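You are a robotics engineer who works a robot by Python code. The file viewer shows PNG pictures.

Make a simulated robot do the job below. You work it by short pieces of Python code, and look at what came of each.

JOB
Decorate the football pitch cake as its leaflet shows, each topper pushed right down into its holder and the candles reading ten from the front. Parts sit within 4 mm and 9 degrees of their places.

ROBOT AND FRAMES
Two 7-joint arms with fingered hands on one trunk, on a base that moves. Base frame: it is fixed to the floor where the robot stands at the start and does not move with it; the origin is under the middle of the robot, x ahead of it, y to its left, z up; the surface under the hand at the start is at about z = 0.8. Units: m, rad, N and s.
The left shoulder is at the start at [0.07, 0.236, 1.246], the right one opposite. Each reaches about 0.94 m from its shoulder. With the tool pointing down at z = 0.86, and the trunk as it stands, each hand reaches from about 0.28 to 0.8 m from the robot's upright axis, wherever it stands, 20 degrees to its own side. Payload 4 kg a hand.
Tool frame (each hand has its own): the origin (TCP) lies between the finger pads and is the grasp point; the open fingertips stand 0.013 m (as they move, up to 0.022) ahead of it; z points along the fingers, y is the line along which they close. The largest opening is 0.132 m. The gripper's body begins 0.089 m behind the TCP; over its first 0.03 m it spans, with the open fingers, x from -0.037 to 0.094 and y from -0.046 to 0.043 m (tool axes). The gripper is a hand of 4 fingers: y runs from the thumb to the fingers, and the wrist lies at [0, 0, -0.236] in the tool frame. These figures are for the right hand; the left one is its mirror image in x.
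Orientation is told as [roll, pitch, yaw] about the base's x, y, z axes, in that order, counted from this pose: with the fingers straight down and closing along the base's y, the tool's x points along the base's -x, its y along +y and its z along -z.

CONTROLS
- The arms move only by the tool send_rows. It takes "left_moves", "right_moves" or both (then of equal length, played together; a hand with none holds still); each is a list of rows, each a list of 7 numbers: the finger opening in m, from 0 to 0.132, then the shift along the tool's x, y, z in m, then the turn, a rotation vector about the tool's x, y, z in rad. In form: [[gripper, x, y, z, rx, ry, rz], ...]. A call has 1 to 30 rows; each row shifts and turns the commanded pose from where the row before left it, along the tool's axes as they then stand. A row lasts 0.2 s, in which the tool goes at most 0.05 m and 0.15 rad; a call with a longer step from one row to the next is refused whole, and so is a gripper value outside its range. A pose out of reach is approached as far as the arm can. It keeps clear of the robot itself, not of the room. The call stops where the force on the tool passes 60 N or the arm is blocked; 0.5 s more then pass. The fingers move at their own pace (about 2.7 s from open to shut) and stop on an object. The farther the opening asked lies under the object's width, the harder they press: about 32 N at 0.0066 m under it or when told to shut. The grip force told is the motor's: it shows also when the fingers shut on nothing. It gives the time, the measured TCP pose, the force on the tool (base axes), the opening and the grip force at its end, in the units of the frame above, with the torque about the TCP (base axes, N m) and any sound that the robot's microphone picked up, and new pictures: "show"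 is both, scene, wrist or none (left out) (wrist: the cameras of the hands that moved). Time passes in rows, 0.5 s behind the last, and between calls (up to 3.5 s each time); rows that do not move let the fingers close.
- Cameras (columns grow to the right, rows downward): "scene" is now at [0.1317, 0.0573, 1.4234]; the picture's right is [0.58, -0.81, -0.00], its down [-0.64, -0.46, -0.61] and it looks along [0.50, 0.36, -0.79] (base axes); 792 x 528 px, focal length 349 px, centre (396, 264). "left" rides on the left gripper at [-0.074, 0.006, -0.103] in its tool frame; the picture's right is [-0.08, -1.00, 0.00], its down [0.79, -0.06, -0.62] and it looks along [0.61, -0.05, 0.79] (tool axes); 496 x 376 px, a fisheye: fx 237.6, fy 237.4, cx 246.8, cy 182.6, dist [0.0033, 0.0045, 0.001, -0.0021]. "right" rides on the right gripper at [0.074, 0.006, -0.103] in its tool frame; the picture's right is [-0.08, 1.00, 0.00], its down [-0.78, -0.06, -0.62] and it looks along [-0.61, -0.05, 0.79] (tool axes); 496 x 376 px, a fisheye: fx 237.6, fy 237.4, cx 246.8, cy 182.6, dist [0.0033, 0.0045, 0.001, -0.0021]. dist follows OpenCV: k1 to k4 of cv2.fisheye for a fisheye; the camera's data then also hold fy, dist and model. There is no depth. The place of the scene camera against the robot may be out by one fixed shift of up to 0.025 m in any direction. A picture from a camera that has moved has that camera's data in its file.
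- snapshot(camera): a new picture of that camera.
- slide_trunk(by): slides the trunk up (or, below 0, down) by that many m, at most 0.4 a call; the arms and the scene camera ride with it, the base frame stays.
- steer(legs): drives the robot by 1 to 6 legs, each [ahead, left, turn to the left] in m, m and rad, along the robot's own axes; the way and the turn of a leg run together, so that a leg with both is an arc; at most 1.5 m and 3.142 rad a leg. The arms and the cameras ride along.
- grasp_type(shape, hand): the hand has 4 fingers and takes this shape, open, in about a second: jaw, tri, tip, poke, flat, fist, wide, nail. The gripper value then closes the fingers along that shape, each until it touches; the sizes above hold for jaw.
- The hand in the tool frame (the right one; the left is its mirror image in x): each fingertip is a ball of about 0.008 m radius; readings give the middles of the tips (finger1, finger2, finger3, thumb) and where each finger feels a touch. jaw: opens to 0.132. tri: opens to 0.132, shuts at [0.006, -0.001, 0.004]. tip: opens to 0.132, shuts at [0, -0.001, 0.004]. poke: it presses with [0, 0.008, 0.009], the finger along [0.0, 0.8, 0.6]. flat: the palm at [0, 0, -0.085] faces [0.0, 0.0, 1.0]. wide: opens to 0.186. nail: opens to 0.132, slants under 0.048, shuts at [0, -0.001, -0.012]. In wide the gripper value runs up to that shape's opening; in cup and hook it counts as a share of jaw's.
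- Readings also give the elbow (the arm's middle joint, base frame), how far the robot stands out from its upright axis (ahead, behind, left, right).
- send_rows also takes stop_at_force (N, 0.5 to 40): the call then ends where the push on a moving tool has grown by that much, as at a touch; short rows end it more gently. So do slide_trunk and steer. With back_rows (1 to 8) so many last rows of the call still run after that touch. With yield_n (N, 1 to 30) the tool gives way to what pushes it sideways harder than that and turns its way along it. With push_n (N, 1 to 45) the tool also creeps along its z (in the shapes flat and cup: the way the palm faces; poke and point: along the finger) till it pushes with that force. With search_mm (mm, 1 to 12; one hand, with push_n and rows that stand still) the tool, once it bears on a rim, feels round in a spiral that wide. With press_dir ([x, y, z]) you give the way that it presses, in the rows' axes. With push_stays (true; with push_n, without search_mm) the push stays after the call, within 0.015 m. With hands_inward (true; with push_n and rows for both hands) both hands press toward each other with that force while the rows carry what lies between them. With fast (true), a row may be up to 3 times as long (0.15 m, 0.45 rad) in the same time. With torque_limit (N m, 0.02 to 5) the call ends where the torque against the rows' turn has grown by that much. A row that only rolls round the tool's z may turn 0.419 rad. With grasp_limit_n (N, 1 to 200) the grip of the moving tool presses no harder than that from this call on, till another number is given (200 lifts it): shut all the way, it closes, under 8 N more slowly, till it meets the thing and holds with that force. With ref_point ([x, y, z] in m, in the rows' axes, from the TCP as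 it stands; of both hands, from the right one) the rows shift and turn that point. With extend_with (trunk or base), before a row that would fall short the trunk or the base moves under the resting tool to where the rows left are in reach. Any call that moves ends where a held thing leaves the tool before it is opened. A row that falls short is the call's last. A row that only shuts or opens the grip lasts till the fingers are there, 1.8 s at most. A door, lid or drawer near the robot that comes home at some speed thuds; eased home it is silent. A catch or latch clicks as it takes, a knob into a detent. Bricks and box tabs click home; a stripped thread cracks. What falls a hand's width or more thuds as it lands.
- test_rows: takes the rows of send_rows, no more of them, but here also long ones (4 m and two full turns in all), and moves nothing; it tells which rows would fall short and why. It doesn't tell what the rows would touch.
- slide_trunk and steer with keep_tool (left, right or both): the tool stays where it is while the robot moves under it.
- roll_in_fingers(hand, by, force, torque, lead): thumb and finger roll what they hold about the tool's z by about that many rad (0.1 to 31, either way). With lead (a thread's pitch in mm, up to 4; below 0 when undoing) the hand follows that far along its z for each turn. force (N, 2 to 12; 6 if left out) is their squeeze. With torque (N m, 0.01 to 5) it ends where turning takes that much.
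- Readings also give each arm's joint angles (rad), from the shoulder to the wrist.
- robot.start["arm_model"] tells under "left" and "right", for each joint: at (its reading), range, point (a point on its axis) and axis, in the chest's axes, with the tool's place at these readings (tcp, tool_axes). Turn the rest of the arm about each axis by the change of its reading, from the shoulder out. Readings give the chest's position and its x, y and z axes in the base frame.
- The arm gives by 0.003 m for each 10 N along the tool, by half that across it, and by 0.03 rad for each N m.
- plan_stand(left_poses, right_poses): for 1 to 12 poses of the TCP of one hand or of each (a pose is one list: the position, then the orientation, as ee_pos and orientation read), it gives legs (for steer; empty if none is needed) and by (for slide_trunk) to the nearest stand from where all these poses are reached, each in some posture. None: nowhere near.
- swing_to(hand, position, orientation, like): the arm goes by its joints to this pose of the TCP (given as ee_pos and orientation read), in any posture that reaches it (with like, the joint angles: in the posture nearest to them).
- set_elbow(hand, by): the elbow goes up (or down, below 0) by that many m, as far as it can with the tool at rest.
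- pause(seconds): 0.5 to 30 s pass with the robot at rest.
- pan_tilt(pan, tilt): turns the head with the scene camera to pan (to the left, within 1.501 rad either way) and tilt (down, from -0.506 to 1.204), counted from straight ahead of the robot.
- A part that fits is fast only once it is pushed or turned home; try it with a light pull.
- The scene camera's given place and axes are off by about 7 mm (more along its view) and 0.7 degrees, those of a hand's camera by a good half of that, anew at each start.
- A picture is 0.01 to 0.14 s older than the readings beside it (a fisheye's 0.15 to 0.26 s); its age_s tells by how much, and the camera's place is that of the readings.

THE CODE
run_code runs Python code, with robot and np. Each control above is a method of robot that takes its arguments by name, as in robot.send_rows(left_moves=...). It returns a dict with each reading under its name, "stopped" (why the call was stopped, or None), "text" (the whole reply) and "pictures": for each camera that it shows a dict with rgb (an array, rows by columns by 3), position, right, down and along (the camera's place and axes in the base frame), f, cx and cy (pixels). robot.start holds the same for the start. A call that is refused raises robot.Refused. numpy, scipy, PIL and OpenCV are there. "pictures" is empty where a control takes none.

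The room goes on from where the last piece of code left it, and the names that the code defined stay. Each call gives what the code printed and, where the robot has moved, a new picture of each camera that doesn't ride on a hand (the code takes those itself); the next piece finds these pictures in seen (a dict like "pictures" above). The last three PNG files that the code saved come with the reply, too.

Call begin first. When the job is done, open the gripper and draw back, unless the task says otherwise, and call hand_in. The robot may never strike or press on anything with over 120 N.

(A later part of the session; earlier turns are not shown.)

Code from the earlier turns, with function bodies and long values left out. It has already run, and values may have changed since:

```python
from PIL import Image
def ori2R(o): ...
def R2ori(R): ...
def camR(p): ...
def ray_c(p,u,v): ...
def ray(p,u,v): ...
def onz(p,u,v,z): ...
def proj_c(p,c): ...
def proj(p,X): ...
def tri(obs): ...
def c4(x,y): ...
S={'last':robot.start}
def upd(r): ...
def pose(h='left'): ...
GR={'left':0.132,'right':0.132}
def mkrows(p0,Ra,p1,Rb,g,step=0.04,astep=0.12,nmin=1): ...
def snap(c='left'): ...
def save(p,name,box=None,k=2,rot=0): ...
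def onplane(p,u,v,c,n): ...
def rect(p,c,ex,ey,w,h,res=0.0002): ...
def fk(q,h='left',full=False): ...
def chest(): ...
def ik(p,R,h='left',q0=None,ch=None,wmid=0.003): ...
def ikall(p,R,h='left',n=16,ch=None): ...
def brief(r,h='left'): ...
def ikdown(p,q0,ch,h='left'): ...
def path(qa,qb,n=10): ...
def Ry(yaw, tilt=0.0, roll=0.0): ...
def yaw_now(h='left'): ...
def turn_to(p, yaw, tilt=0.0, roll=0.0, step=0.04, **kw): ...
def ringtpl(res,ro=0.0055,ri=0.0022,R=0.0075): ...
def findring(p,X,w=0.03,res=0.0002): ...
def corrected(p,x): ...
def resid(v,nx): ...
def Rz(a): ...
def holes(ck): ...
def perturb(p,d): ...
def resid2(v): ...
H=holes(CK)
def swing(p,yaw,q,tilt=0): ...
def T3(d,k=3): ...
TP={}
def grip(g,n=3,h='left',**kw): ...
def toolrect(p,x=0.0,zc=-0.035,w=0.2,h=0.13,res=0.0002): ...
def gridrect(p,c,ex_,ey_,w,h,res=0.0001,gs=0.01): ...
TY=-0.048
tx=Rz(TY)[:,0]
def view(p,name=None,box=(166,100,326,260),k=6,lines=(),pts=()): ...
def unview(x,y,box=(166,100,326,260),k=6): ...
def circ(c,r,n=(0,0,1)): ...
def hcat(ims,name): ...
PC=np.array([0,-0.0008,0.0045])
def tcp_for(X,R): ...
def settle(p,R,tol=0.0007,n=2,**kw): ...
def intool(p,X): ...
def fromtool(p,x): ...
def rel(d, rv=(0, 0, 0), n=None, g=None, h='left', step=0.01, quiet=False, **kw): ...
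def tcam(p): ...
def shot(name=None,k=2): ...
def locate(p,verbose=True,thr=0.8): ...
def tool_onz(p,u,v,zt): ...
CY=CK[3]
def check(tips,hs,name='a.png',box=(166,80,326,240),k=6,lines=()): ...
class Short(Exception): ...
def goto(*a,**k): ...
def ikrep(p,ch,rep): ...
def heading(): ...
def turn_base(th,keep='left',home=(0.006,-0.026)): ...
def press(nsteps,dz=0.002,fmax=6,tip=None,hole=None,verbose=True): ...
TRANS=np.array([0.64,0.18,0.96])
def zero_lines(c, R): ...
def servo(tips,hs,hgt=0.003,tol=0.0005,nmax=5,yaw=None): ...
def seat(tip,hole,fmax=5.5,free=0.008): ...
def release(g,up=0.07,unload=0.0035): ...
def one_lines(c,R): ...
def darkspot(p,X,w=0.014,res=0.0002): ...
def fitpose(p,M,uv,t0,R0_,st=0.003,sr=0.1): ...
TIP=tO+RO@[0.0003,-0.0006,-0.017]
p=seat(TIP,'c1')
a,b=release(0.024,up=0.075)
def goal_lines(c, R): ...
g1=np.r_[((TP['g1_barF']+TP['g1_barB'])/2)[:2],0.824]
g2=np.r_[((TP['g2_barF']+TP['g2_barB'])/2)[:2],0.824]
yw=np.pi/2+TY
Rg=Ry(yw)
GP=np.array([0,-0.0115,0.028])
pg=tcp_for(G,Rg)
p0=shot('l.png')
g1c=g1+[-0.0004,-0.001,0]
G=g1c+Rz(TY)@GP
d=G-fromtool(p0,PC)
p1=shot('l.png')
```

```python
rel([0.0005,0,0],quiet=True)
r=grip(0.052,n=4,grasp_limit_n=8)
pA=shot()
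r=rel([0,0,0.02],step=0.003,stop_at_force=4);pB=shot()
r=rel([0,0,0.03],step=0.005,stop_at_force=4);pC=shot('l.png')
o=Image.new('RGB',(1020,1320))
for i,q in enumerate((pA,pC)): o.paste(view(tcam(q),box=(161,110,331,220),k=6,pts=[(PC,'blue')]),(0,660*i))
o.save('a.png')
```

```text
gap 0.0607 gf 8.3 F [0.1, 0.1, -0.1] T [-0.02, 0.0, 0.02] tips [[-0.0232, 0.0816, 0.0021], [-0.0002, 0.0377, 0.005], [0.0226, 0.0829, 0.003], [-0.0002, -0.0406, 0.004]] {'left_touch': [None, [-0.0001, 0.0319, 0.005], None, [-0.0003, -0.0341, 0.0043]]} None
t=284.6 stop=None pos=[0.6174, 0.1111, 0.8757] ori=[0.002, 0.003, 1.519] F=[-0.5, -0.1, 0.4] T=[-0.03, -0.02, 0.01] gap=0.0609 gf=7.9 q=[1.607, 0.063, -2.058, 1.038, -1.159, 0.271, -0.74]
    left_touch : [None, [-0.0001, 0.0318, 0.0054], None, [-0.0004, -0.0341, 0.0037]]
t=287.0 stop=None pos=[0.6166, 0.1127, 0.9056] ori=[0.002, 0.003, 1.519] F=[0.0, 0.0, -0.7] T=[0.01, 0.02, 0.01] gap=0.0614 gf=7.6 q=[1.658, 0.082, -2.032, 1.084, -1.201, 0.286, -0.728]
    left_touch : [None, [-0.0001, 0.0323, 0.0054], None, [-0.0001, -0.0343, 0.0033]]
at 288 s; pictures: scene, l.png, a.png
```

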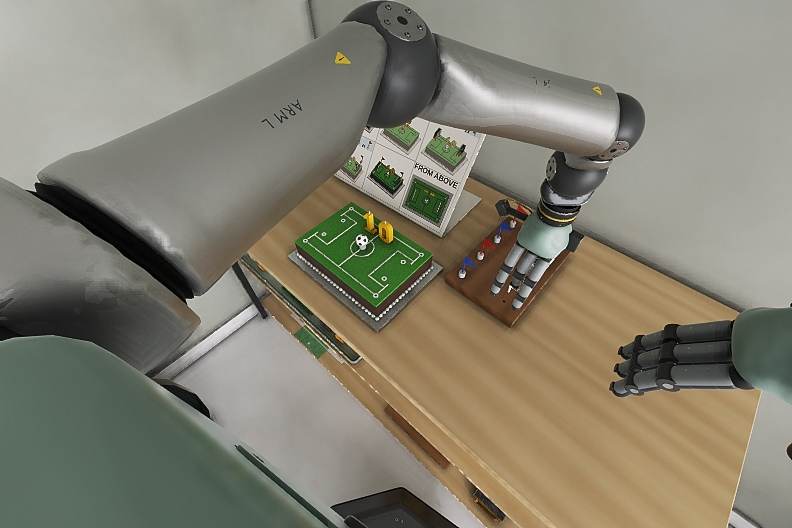

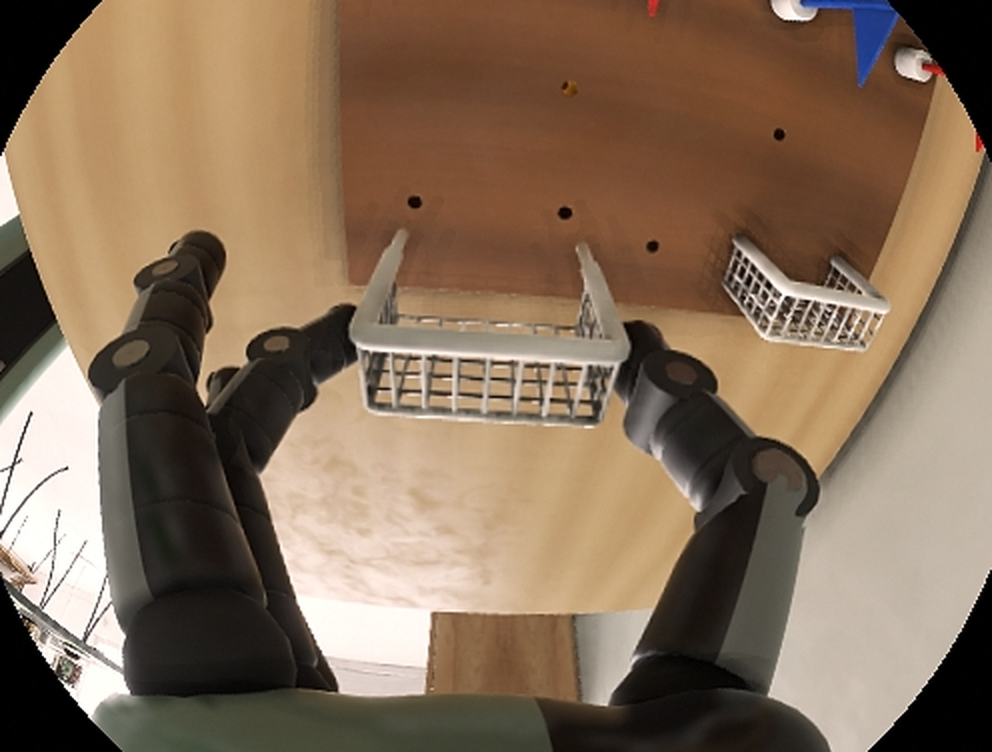

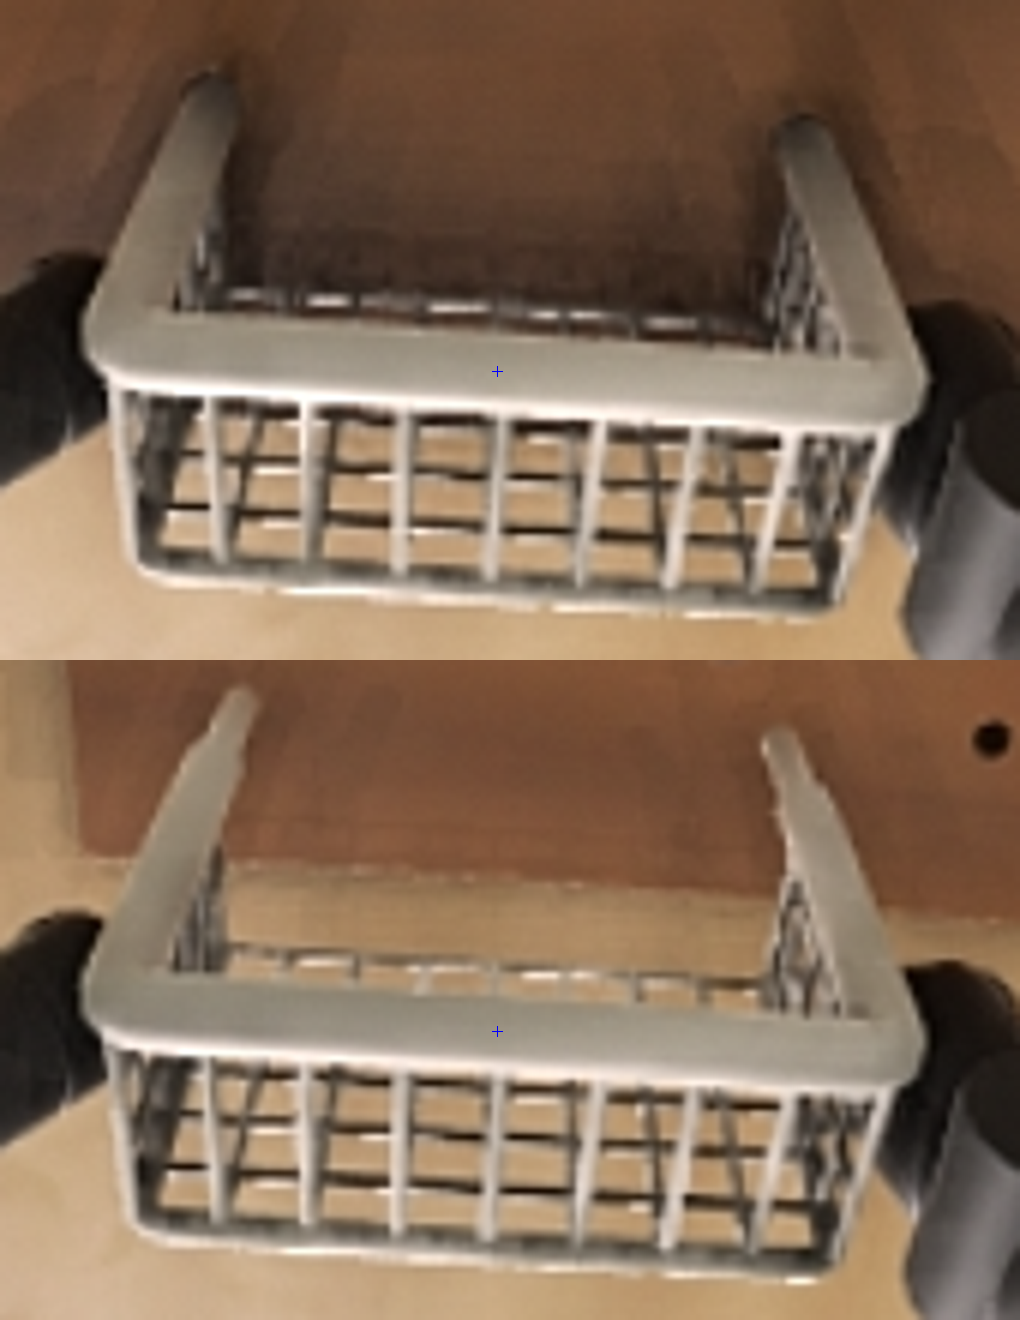

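```python
bg=(161,110)
for z in(0.046,0.048,0.05):
    a,b=tool_onz(pC,*unview(243,39,bg,6),z),tool_onz(pC,*unview(779,81,bg,6),z);print(z,a,b,np.linalg.norm(a-b))
TA,TB=tool_onz(pC,*unview(243,39,bg,6),0.048),tool_onz(pC,*unview(779,81,bg,6),0.048)
print([intool(pC,darkspot(pC,g1c+s_*0.03*tx)[0]) for s_ in(-1,1)])
rel([0,0,0.065],step=0.015)
yw=1.5*np.pi+CY;Rg=Ry(yw)
turn_to([0.52,0.26,0.975],np.pi,step=0.03)
TM=(TA+TB)/2;HM_=(H['gLB']+H['gLF'])/2
turn_to([0.47,0.44,0.982],yw,step=0.03)
turn_to(HM_+[0,0,0.075]-Rg@TM,yw,step=0.03)
goto(HM_+[0,0,0.014]-Rg@TM,Rg,step=0.01)
p,D=check([TA,TB],['gLB','gLF'],box=(161,90,331,230))
```

```text
0.046 [-0.0132  0.0287  0.046 ] [-0.013  -0.0307  0.046 ] 0.05935700836508622
0.048 [-0.0124  0.029   0.048 ] [-0.0121 -0.0312  0.048 ] 0.060173690116706105
0.05 [-0.0116  0.0294  0.05  ] [-0.0113 -0.0316  0.05  ] 0.06099037186832597
[array([-0.0117,  0.0302,  0.0825]), array([-0.012 , -0.03  ,  0.0823])]
t=289.7 stop=None pos=[0.6177, 0.1116, 0.9704] ori=[0.004, 0.003, 1.519] F=[0.5, -0.5, -0.4] T=[0.03, 0.02, 0.02] gap=0.0614 gf=8.2 q=[1.798, 0.094, -2.053, 1.155, -1.232, 0.391, -0.689]
    left_touch : [None, [-0.0003, 0.0323, 0.0055], None, [0.0003, -0.0336, 0.0043]]
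t=294.0 stop=None pos=[0.5198, 0.2615, 0.9741] ori=[0.003, 0.001, -3.143] F=[-0.3, 0.1, 0.6] T=[-0.02, 0.01, 0.02] gap=0.0614 gf=7.9 q=[1.881, 0.62, -2.037, 1.71, -1.255, 0.208, 0.925]
    left_touch : [None, [0.0, 0.0321, 0.0043], None, [0.0004, -0.0333, 0.0034]]
t=298.4 stop=None pos=[0.4681, 0.4384, 0.9831] ori=[-0.002, 0.004, -1.603] F=[0.8, 0.0, 0.3] T=[-0.03, 0.01, 0.03] gap=0.0614 gf=8.3 q=[1.958, 1.005, -2.101, 1.689, -1.351, 0.175, 2.049]
    left_touch : [None, [0.0001, 0.0326, 0.0053], None, [-0.0003, -0.0341, 0.0037]]
t=299.8 stop=None pos=[0.4945, 0.5434, 0.9806] ori=[-0.001, 0.004, -1.603] F=[1.1, -0.4, -0.6] T=[-0.02, -0.02, 0.01] gap=0.0614 gf=7.8 q=[1.955, 0.965, -2.199, 1.299, -1.33, 0.284, 1.698]
    left_touch : [None, [0.0008, 0.0322, 0.0053], None, [-0.0003, -0.0339, 0.0039]]
t=301.8 stop=None pos=[0.4926, 0.5443, 0.9166] ori=[0.003, -0.003, -1.604] F=[0.2, -0.2, -0.4] T=[0.0, -0.01, 0.02] gap=0.0614 gf=8.2 q=[1.813, 0.97, -2.183, 1.279, -1.206, 0.248, 1.71]
    left_touch : [None, [-0.0001, 0.0328, 0.0048], None, [0.0004, -0.0342, 0.0043]]
rings ['BL', 'FL', 'gLB', 'gLF'] d(mm,mrad) [ 0.4  0.5  0.2 -1.1  1.1 -0.5] rms 0.1
gLB hole - tip (mm) [ -0.03  -1.86 -11.59]
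gLF hole - tip (mm) [  0.14  -2.08 -11.46]
ori [ 0.0022 -0.0066 -1.6036]
at 302 s; pictures: scene, l.png, a.png
```

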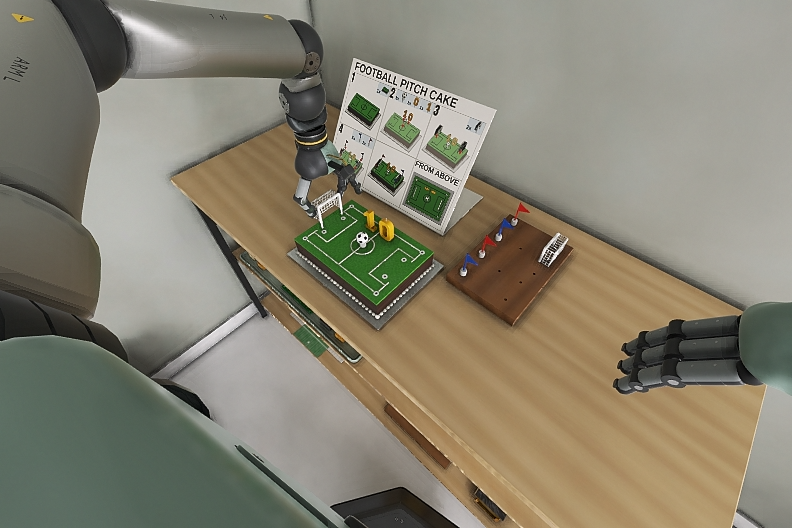

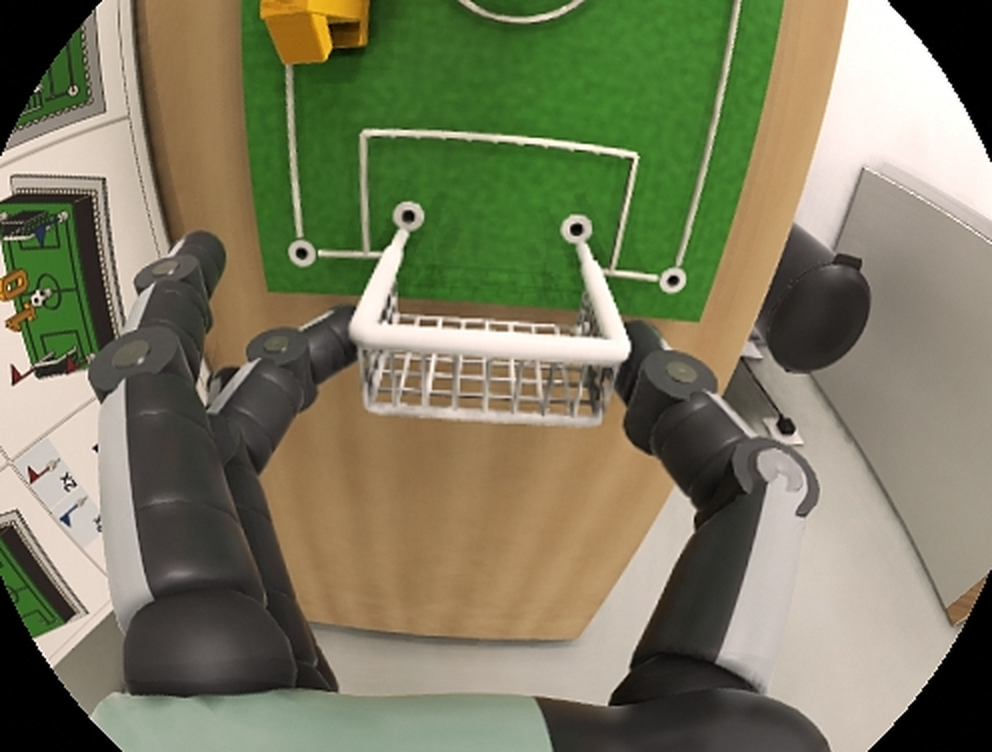

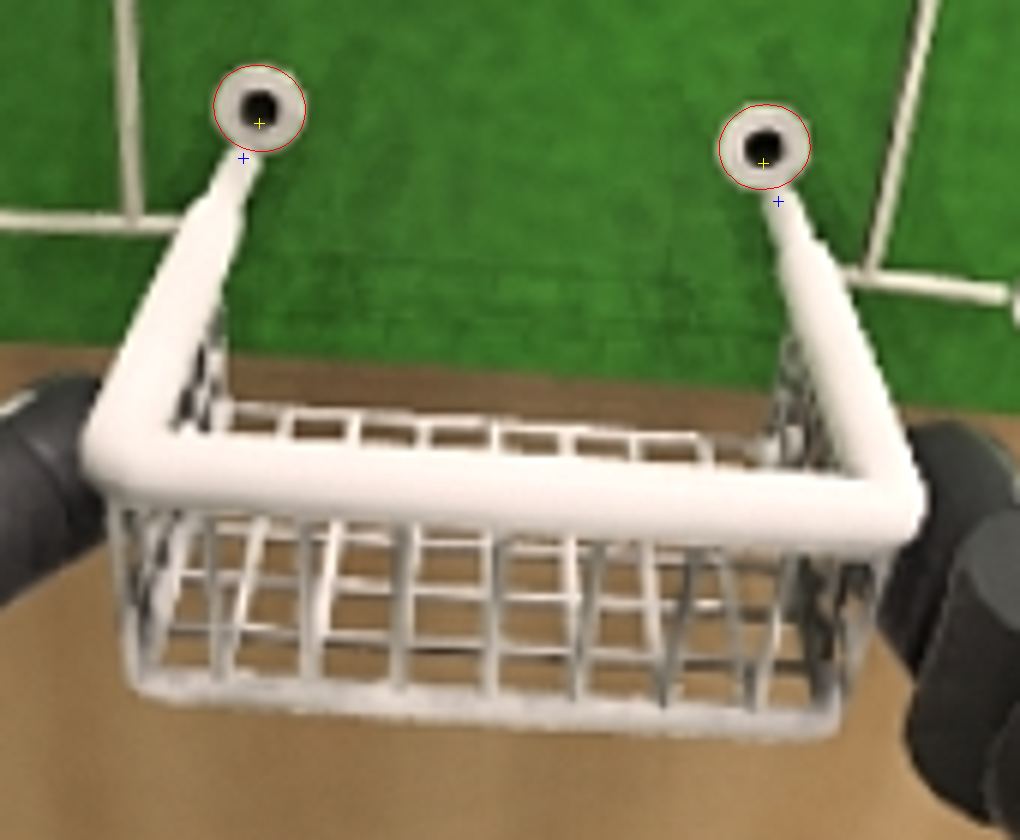

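```python
p=servo([TA,TB],['gLB','gLF'],hgt=0.004)
r=rel([0,0,-0.010],step=0.0015,stop_at_force=2.5)
p,D=check([TA,TB],['gLB','gLF'],box=(161,90,331,230));print(S['last']['left_mean force'])
```

```text
servo [ 0.08 -1.96 -7.67] 0.0035
servo [-0.37  0.83 -0.22] 0.0037
servo [ 0.11 -0.45  0.13] -0.0041
t=307.2 stop=None pos=[0.493, 0.5446, 0.8984] ori=[0.001, -0.005, -1.596] F=[-0.3, -0.6, 0.5] T=[0.0, 0.01, 0.0] gap=0.0748 gf=7.8 q=[1.756, 0.962, -2.175, 1.26, -1.161, 0.239, 1.723]
    left_touch : [None, [-0.0007, 0.0316, 0.0049], None, [0.0004, -0.0338, 0.0039]]
rings ['BL', 'FL'] d(mm,mrad) [-1.   0.2 -0.7  0.   0.6 -0.7] rms 0.01
gLB hole - tip (mm) [ 0.36 -0.64  5.99]
gLF hole - tip (mm) [ 0.54 -0.44  6.2 ]
ori [ 0.0035 -0.0052 -1.5966]
[0.34, 0.25, 0.01]
at 308 s; pictures: scene, l.png, a.png
```

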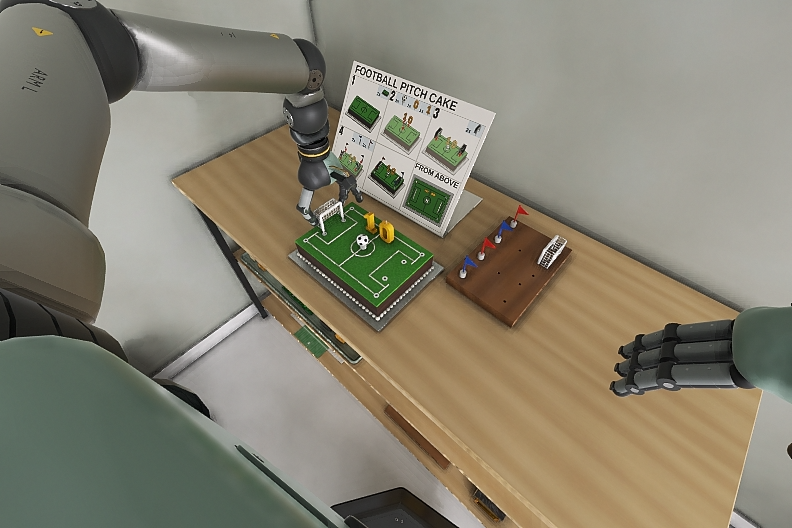

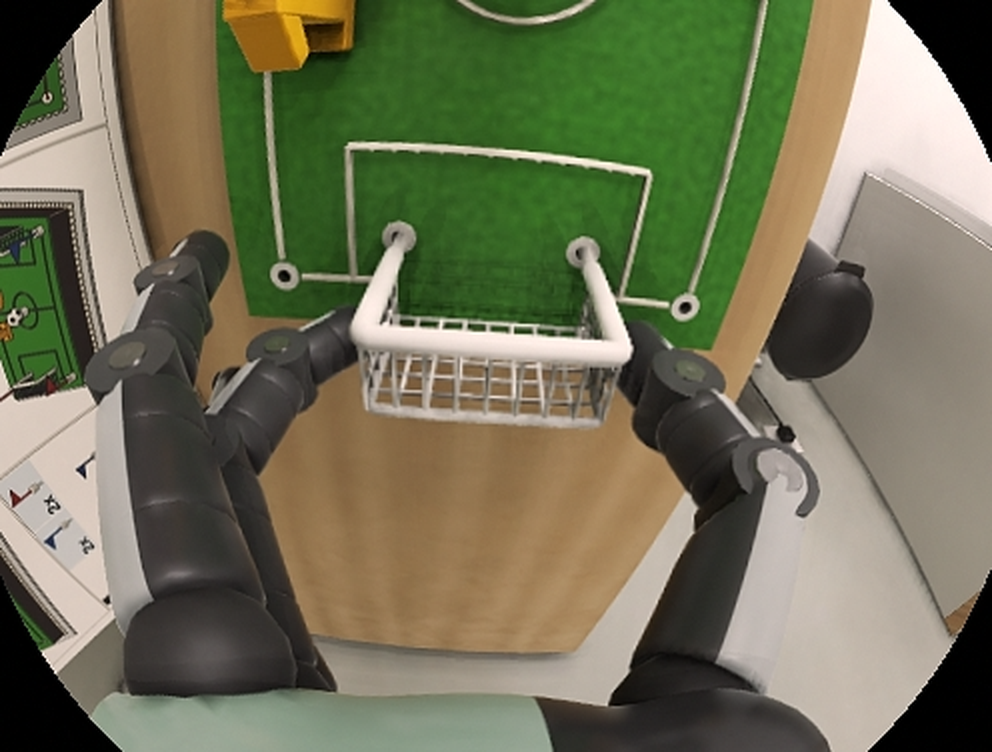

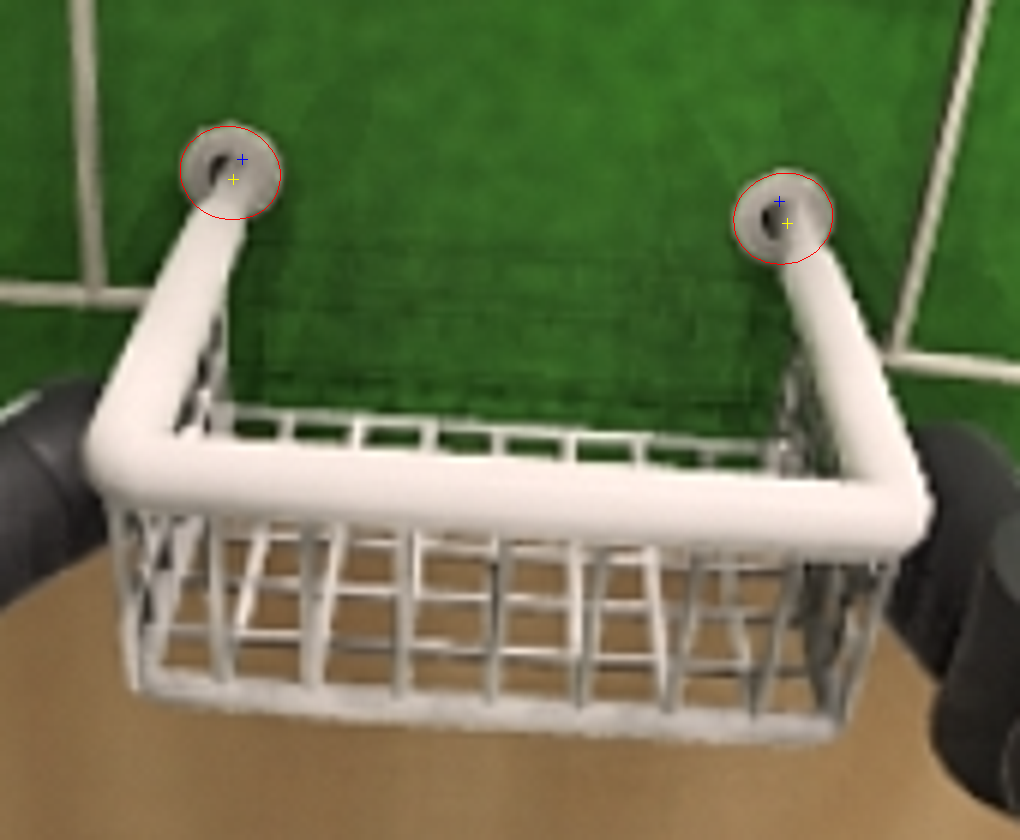

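```python
print(S['last']['left_fingertips'],S['last']['left_finger_gap'])
rel([0.0003,-0.0003,0],quiet=True)
p=seat(TA,'gLB',fmax=5)
gL=(H['gLB']+H['gLF'])/2-[0,0,0.001]
view(p,'a.png',box=(161,90,331,230),lines=goal_lines(gL,Rz(CY+np.pi)));print(S['last']['left_fingertips'],S['last']['left_finger_gap'])
```

```text
[[-0.0234, 0.0764, 0.0039], [-0.0002, 0.0377, 0.005], [0.0228, 0.0774, 0.0031], [-0.0002, -0.0406, 0.004]] 0.0748
stop None
0 z 0.8892 F [-0.27  0.27  0.18] hole-tip [-0.2 -1.1 15.2] stop None {} [[-0.0005, 0.0318, 0.0042], [-0.0003, -0.0343, 0.0039]]
1 z 0.8882 F [-0.29  0.1  -0.12] hole-tip [-0.6 -0.8 16.1] stop None {} [[0.0004, 0.0322, 0.0055], [0.0003, -0.034, 0.0045]]
2 z 0.8877 F [-0.09 -0.3   0.4 ] hole-tip [-0.4 -0.9 17.7] stop None {} [[0.0001, 0.0322, 0.0045], [0.0, -0.0331, 0.004]]
3 z 0.8868 F [-0.68 -0.33  3.16] hole-tip [-0.5 -0.2 18.3] stop None {} [[0.0001, 0.0317, 0.0056], [0.0003, -0.0338, 0.0042]]
4 z 0.8865 F [-0.23  0.59  4.89] hole-tip [-0.4 -0.  18.5] stop None {} [[-0.0005, 0.0315, 0.0041], [0.0001, -0.0334, 0.0043]]
5 z 0.884 F [-0.17  0.37  5.14] hole-tip [-0.5  0.2 18.7] stop None {} [[-0.0001, 0.0314, 0.0053], [-0.0001, -0.0335, 0.0048]]
[[-0.0234, 0.0764, 0.0039], [-0.0005, 0.0365, 0.0047], [0.0228, 0.0774, 0.0031], [-0.0002, -0.0406, 0.004]] 0.0755
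at 318 s; pictures: scene, a.png
```

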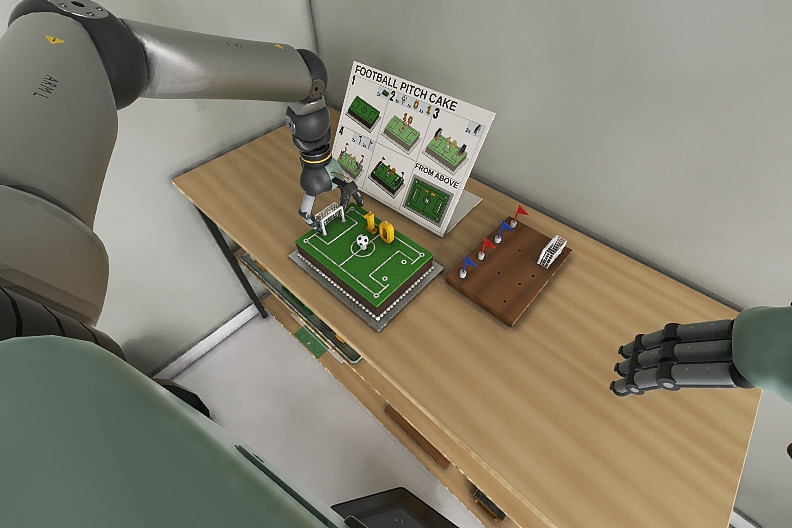

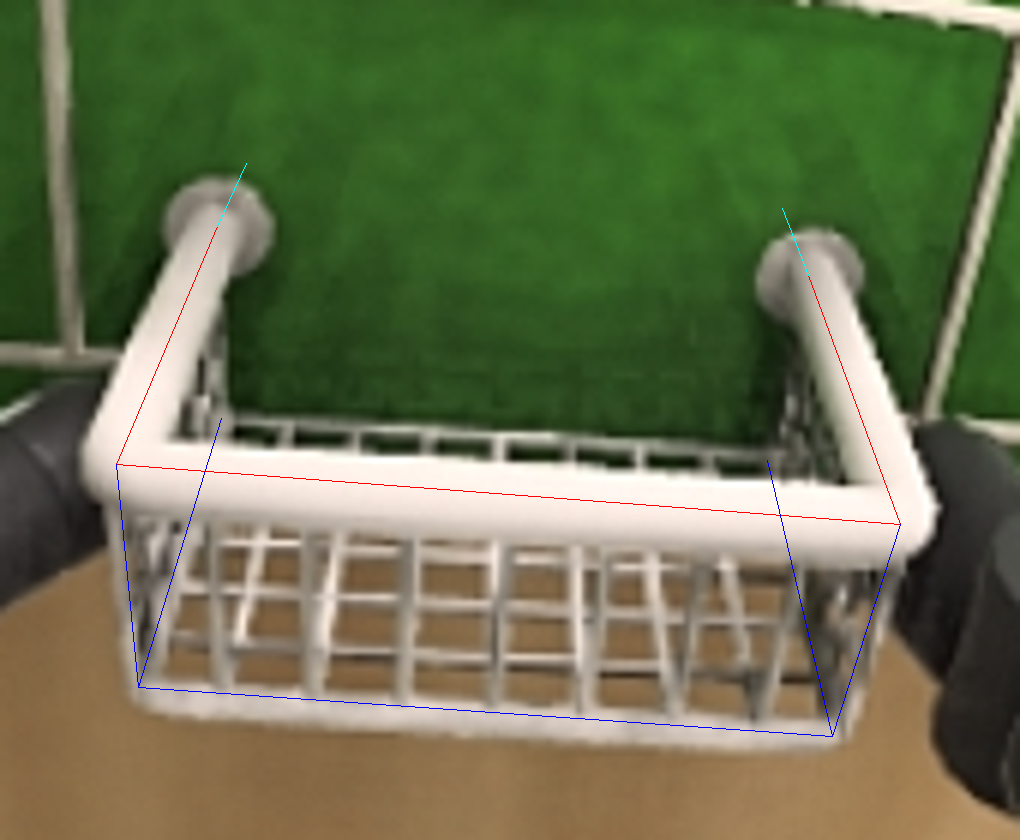

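```python
a,b=release(0.088,up=0.085)
hcat([view(q,box=(161,50,331,230),k=4,lines=goal_lines(gL,Rz(CY+np.pi))) for q in(a,b)],'a.png')
GR['left']=0.078
yw=np.pi/2+TY;Rg=Ry(yw)
turn_to([0.50,0.36,0.975],np.pi+0.3,step=0.03)
turn_to(TRANS+[0,-0.02,0],yw,step=0.03)
turn_base(-0.45)
G=g2+Rz(TY)@GP;pg=tcp_for(G,Rg)
turn_to(pg+[0,0,0.09],yw,step=0.03)
goto(pg+[0,0,0.05],Rg,step=0.015)
p0=shot('l.png');view(p0,'b.png',box=(156,60,336,220),lines=goal_lines(g2,Rz(TY)))
```

```text
F before opening [-0.42, -0.26, 1.34]
gap 0.088 gf 0.0 F [-0.9, -0.8, 0.0] T [0.0, 0.0, 0.0] tips [[-0.0232, 0.1028, -0.0127], [-0.0006, 0.0523, 0.0045], [0.024, 0.1018, -0.0127], [-0.0001, -0.055, 0.003]] {} None
few rings 1
t=325.7 stop=None pos=[0.4932, 0.5438, 0.9695] ori=[0.001, -0.004, -1.594] F=[-0.3, -0.2, -0.4] T=[-0.03, -0.01, -0.02] gap=0.0877 gf=0.1 q=[1.894, 0.986, -2.149, 1.299, -1.316, 0.255, 1.702]
t=329.1 stop=None pos=[0.4984, 0.3592, 0.9773] ori=[-0.002, 0.0, -2.84] F=[-0.4, -0.5, -0.4] T=[0.01, 0.01, -0.04] gap=0.0782 gf=0.1 q=[1.958, 0.815, -2.135, 1.716, -1.262, 0.215, 1.023]
t=334.2 stop=None pos=[0.6398, 0.1587, 0.9593] ori=[0.0, 0.002, 1.522] F=[-0.6, -0.3, -0.3] T=[0.02, -0.01, -0.03] gap=0.0782 gf=0.1 q=[1.82, 0.103, -2.203, 1.086, -1.129, 0.492, -0.745]
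t=339.4 stop=None pos=[0.6396, 0.1583, 0.9598] ori=[0.0, 0.003, 1.516] F=[-0.7, 0.1, -0.8] T=[0.01, -0.01, -0.01] gap=0.0782 gf=0.1 q=[2.087, 1.119, -2.323, 1.749, -1.253, 0.166, -0.6]
[0.0028, -0.0279, -0.452]
t=341.4 stop=None pos=[0.7552, 0.1034, 0.9459] ori=[-0.006, 0.003, 1.524] F=[-0.4, -0.6, 0.5] T=[-0.03, 0.01, -0.01] gap=0.0782 gf=0.1 q=[1.836, 0.759, -2.244, 1.143, -1.189, 0.372, -0.773]
t=342.5 stop=None pos=[0.756, 0.1068, 0.9073] ori=[0.009, -0.001, 1.524] F=[1.3, 0.2, -0.6] T=[0.01, -0.01, 0.0] gap=0.0782 gf=0.0 q=[1.719, 0.745, -2.182, 1.073, -1.169, 0.335, -0.803]
at 343 s; pictures: scene, a.png, l.png, b.png
```

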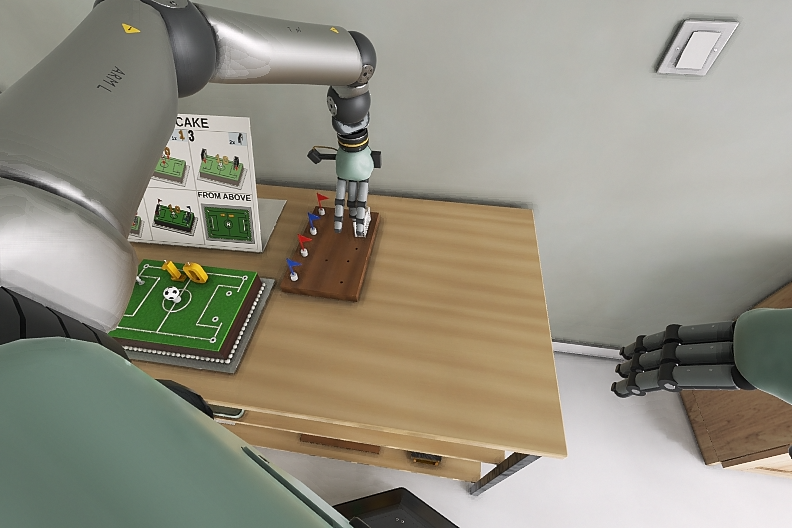

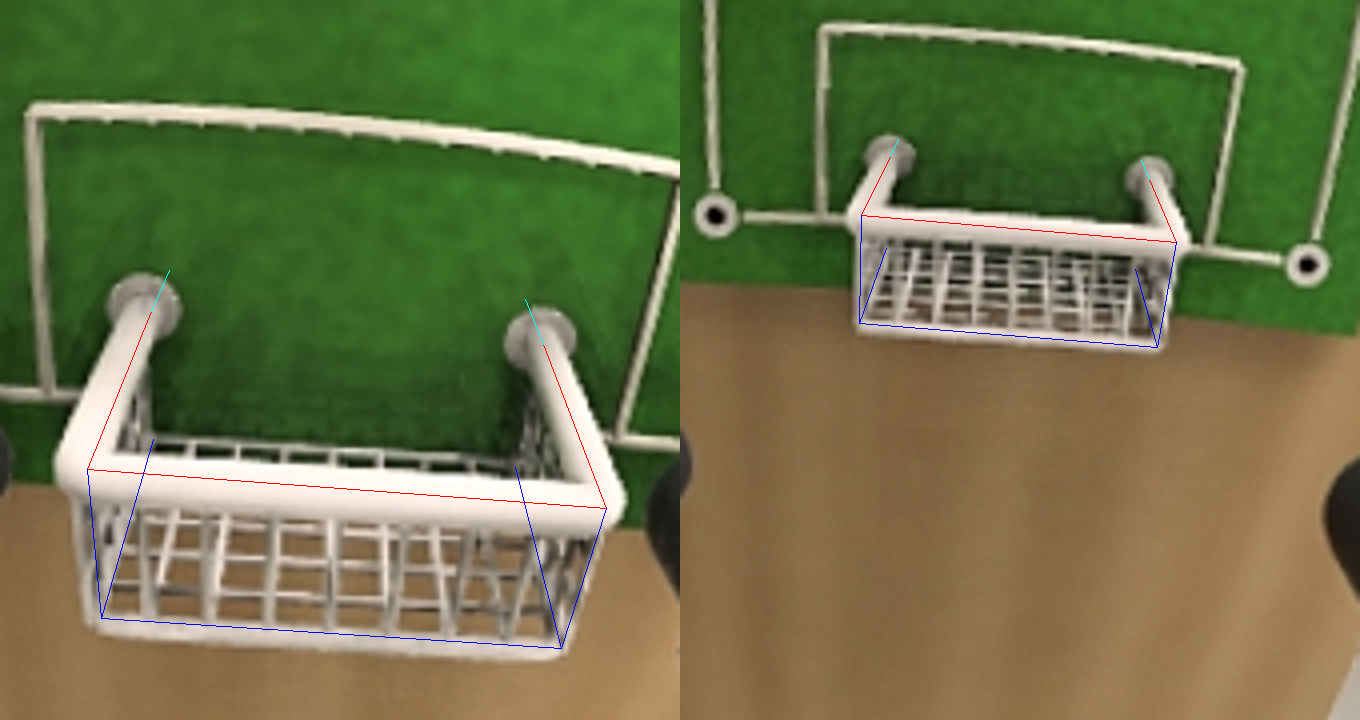

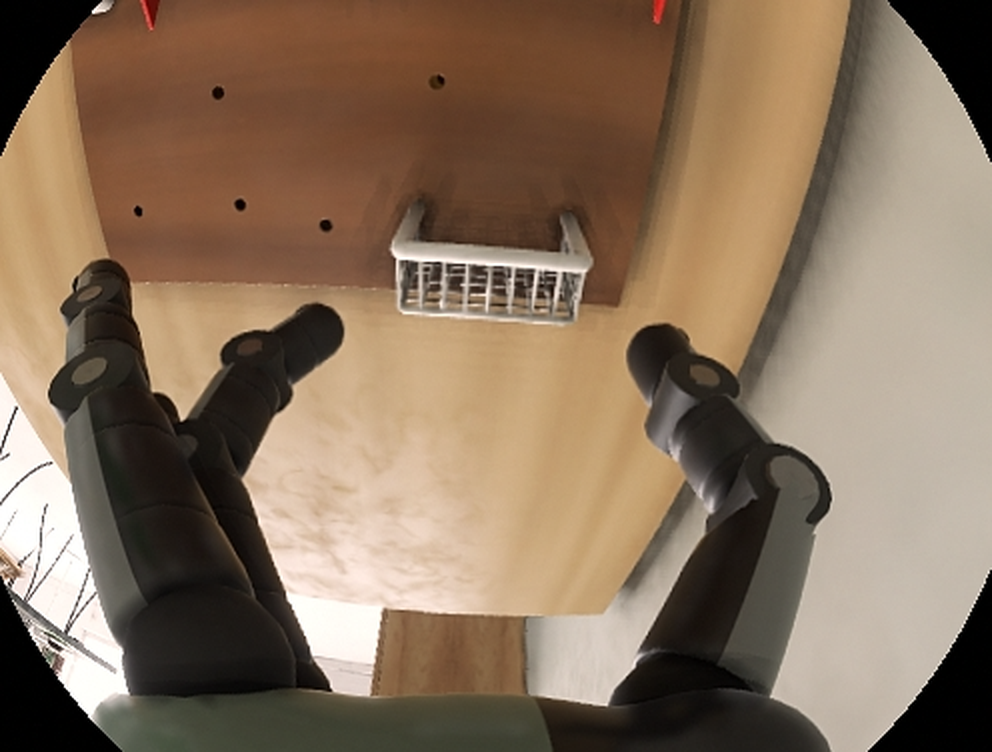

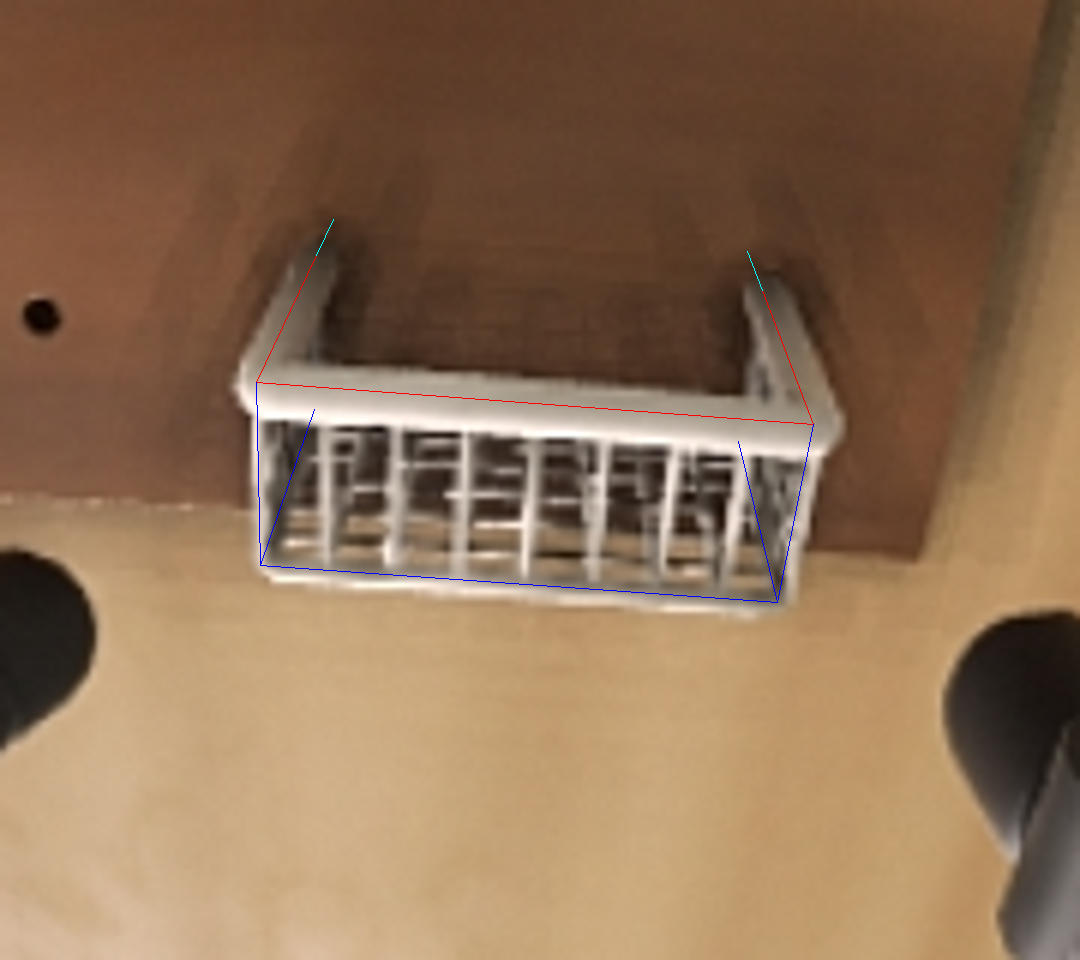

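```python
g2c=g2+[0.0008,-0.0006,0];G=g2c+Rz(TY)@GP
d=G-fromtool(p0,PC);print(d)
rel([d[0],d[1],-0.01],rv=(-0.003,-0.006,0));r=rel([0,0,d[2]+0.01],step=0.004,stop_at_force=2)
assert not r['stopped']
p1=shot();print(intool(p1,G)-PC)
view(p1,'b.png',box=(146,90,346,250),k=5,lines=goal_lines(g2c,Rz(TY)),pts=[(fromtool(p1,PC),'black'),(G,'green')])
```

```text
[ 0.0002 -0.0014 -0.0503]
t=343.8 stop=None pos=[0.7557, 0.1044, 0.8959] ori=[0.0, -0.003, 1.523] F=[-0.3, -0.8, 0.6] T=[0.01, -0.01, 0.01] gap=0.0782 gf=0.0 q=[1.714, 0.75, -2.176, 1.087, -1.157, 0.318, -0.794]
t=346.5 stop=None pos=[0.7556, 0.1056, 0.8549] ori=[0.0, -0.003, 1.523] F=[-0.5, -0.2, -0.4] T=[0.0, 0.02, -0.01] gap=0.0782 gf=0.1 q=[1.623, 0.724, -2.173, 1.028, -1.089, 0.312, -0.796]
[-0.     -0.     -0.0001]
at 347 s; pictures: scene, b.png
```

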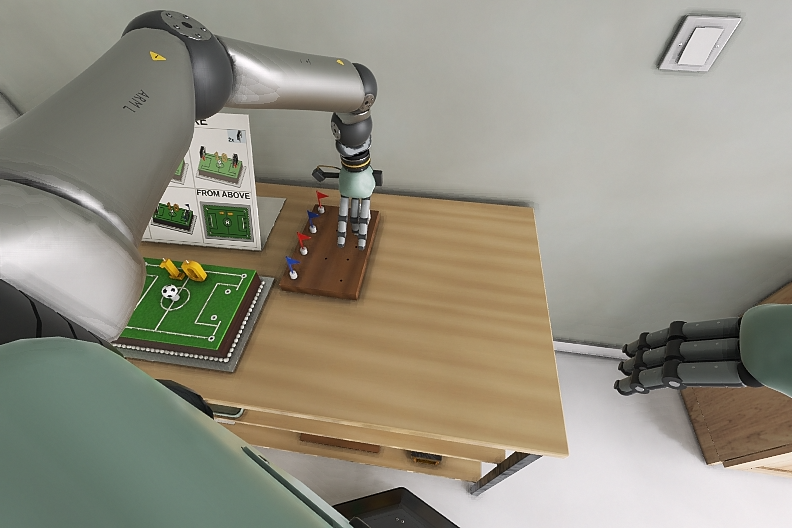

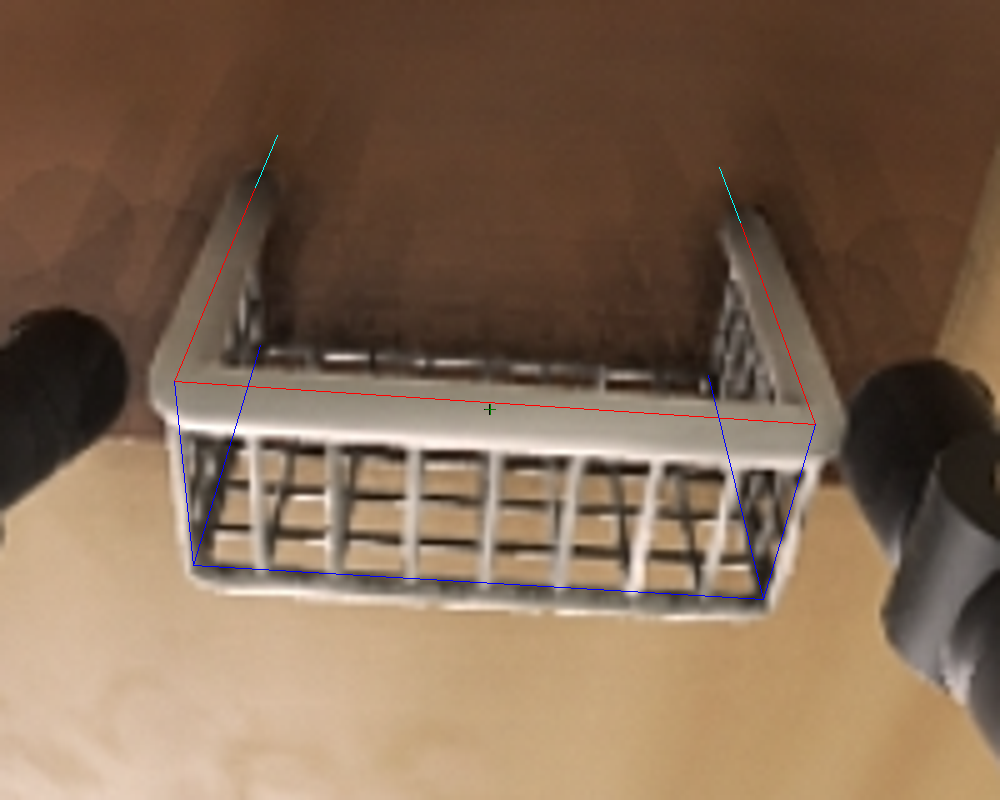

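```python
rel([0.0006,-0.0005,0],quiet=True)
r=grip(0.052,n=4,grasp_limit_n=8)
pA=shot()
r=rel([0,0,0.02],step=0.003,stop_at_force=4);pB=shot()
r=rel([0,0,0.03],step=0.005,stop_at_force=4);pC=shot()
o=Image.new('RGB',(1020,1320))
for i,q in enumerate((pA,pC)): o.paste(view(tcam(q),box=(161,110,331,220),k=6,pts=[(TA,'blue'),(TB,'blue')]),(0,660*i))
o.save('a.png')
```

```text
gap 0.061 gf 8.2 F [0.5, 0.0, 0.8] T [0.02, -0.01, 0.02] tips [[-0.0234, 0.0875, -0.0012], [0.0, 0.0372, 0.0053], [0.0219, 0.0824, 0.0016], [-0.0006, -0.0408, 0.0043]] {'left_touch': [None, [0.0002, 0.0319, 0.0048], None, [0.0007, -0.0342, 0.0041]]} None
t=352.0 stop=None pos=[0.7542, 0.1035, 0.8759] ori=[0.0, -0.003, 1.523] F=[0.4, -0.1, 0.9] T=[-0.01, 0.02, 0.01] gap=0.0754 gf=7.6 q=[1.665, 0.74, -2.166, 1.058, -1.127, 0.309, -0.798]
    left_touch : [None, [-0.0003, 0.0321, 0.0052], None, [0.0001, -0.0343, 0.003]]
t=354.3 stop=None pos=[0.7556, 0.1044, 0.9047] ori=[0.0, -0.003, 1.523] F=[-0.7, -0.7, 1.5] T=[-0.02, -0.01, 0.01] gap=0.0754 gf=8.3 q=[1.724, 0.757, -2.159, 1.091, -1.183, 0.312, -0.803]
    left_touch : [None, [-0.0001, 0.0321, 0.0042], None, [0.001, -0.0336, 0.0032]]
at 355 s; pictures: scene, a.png
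```

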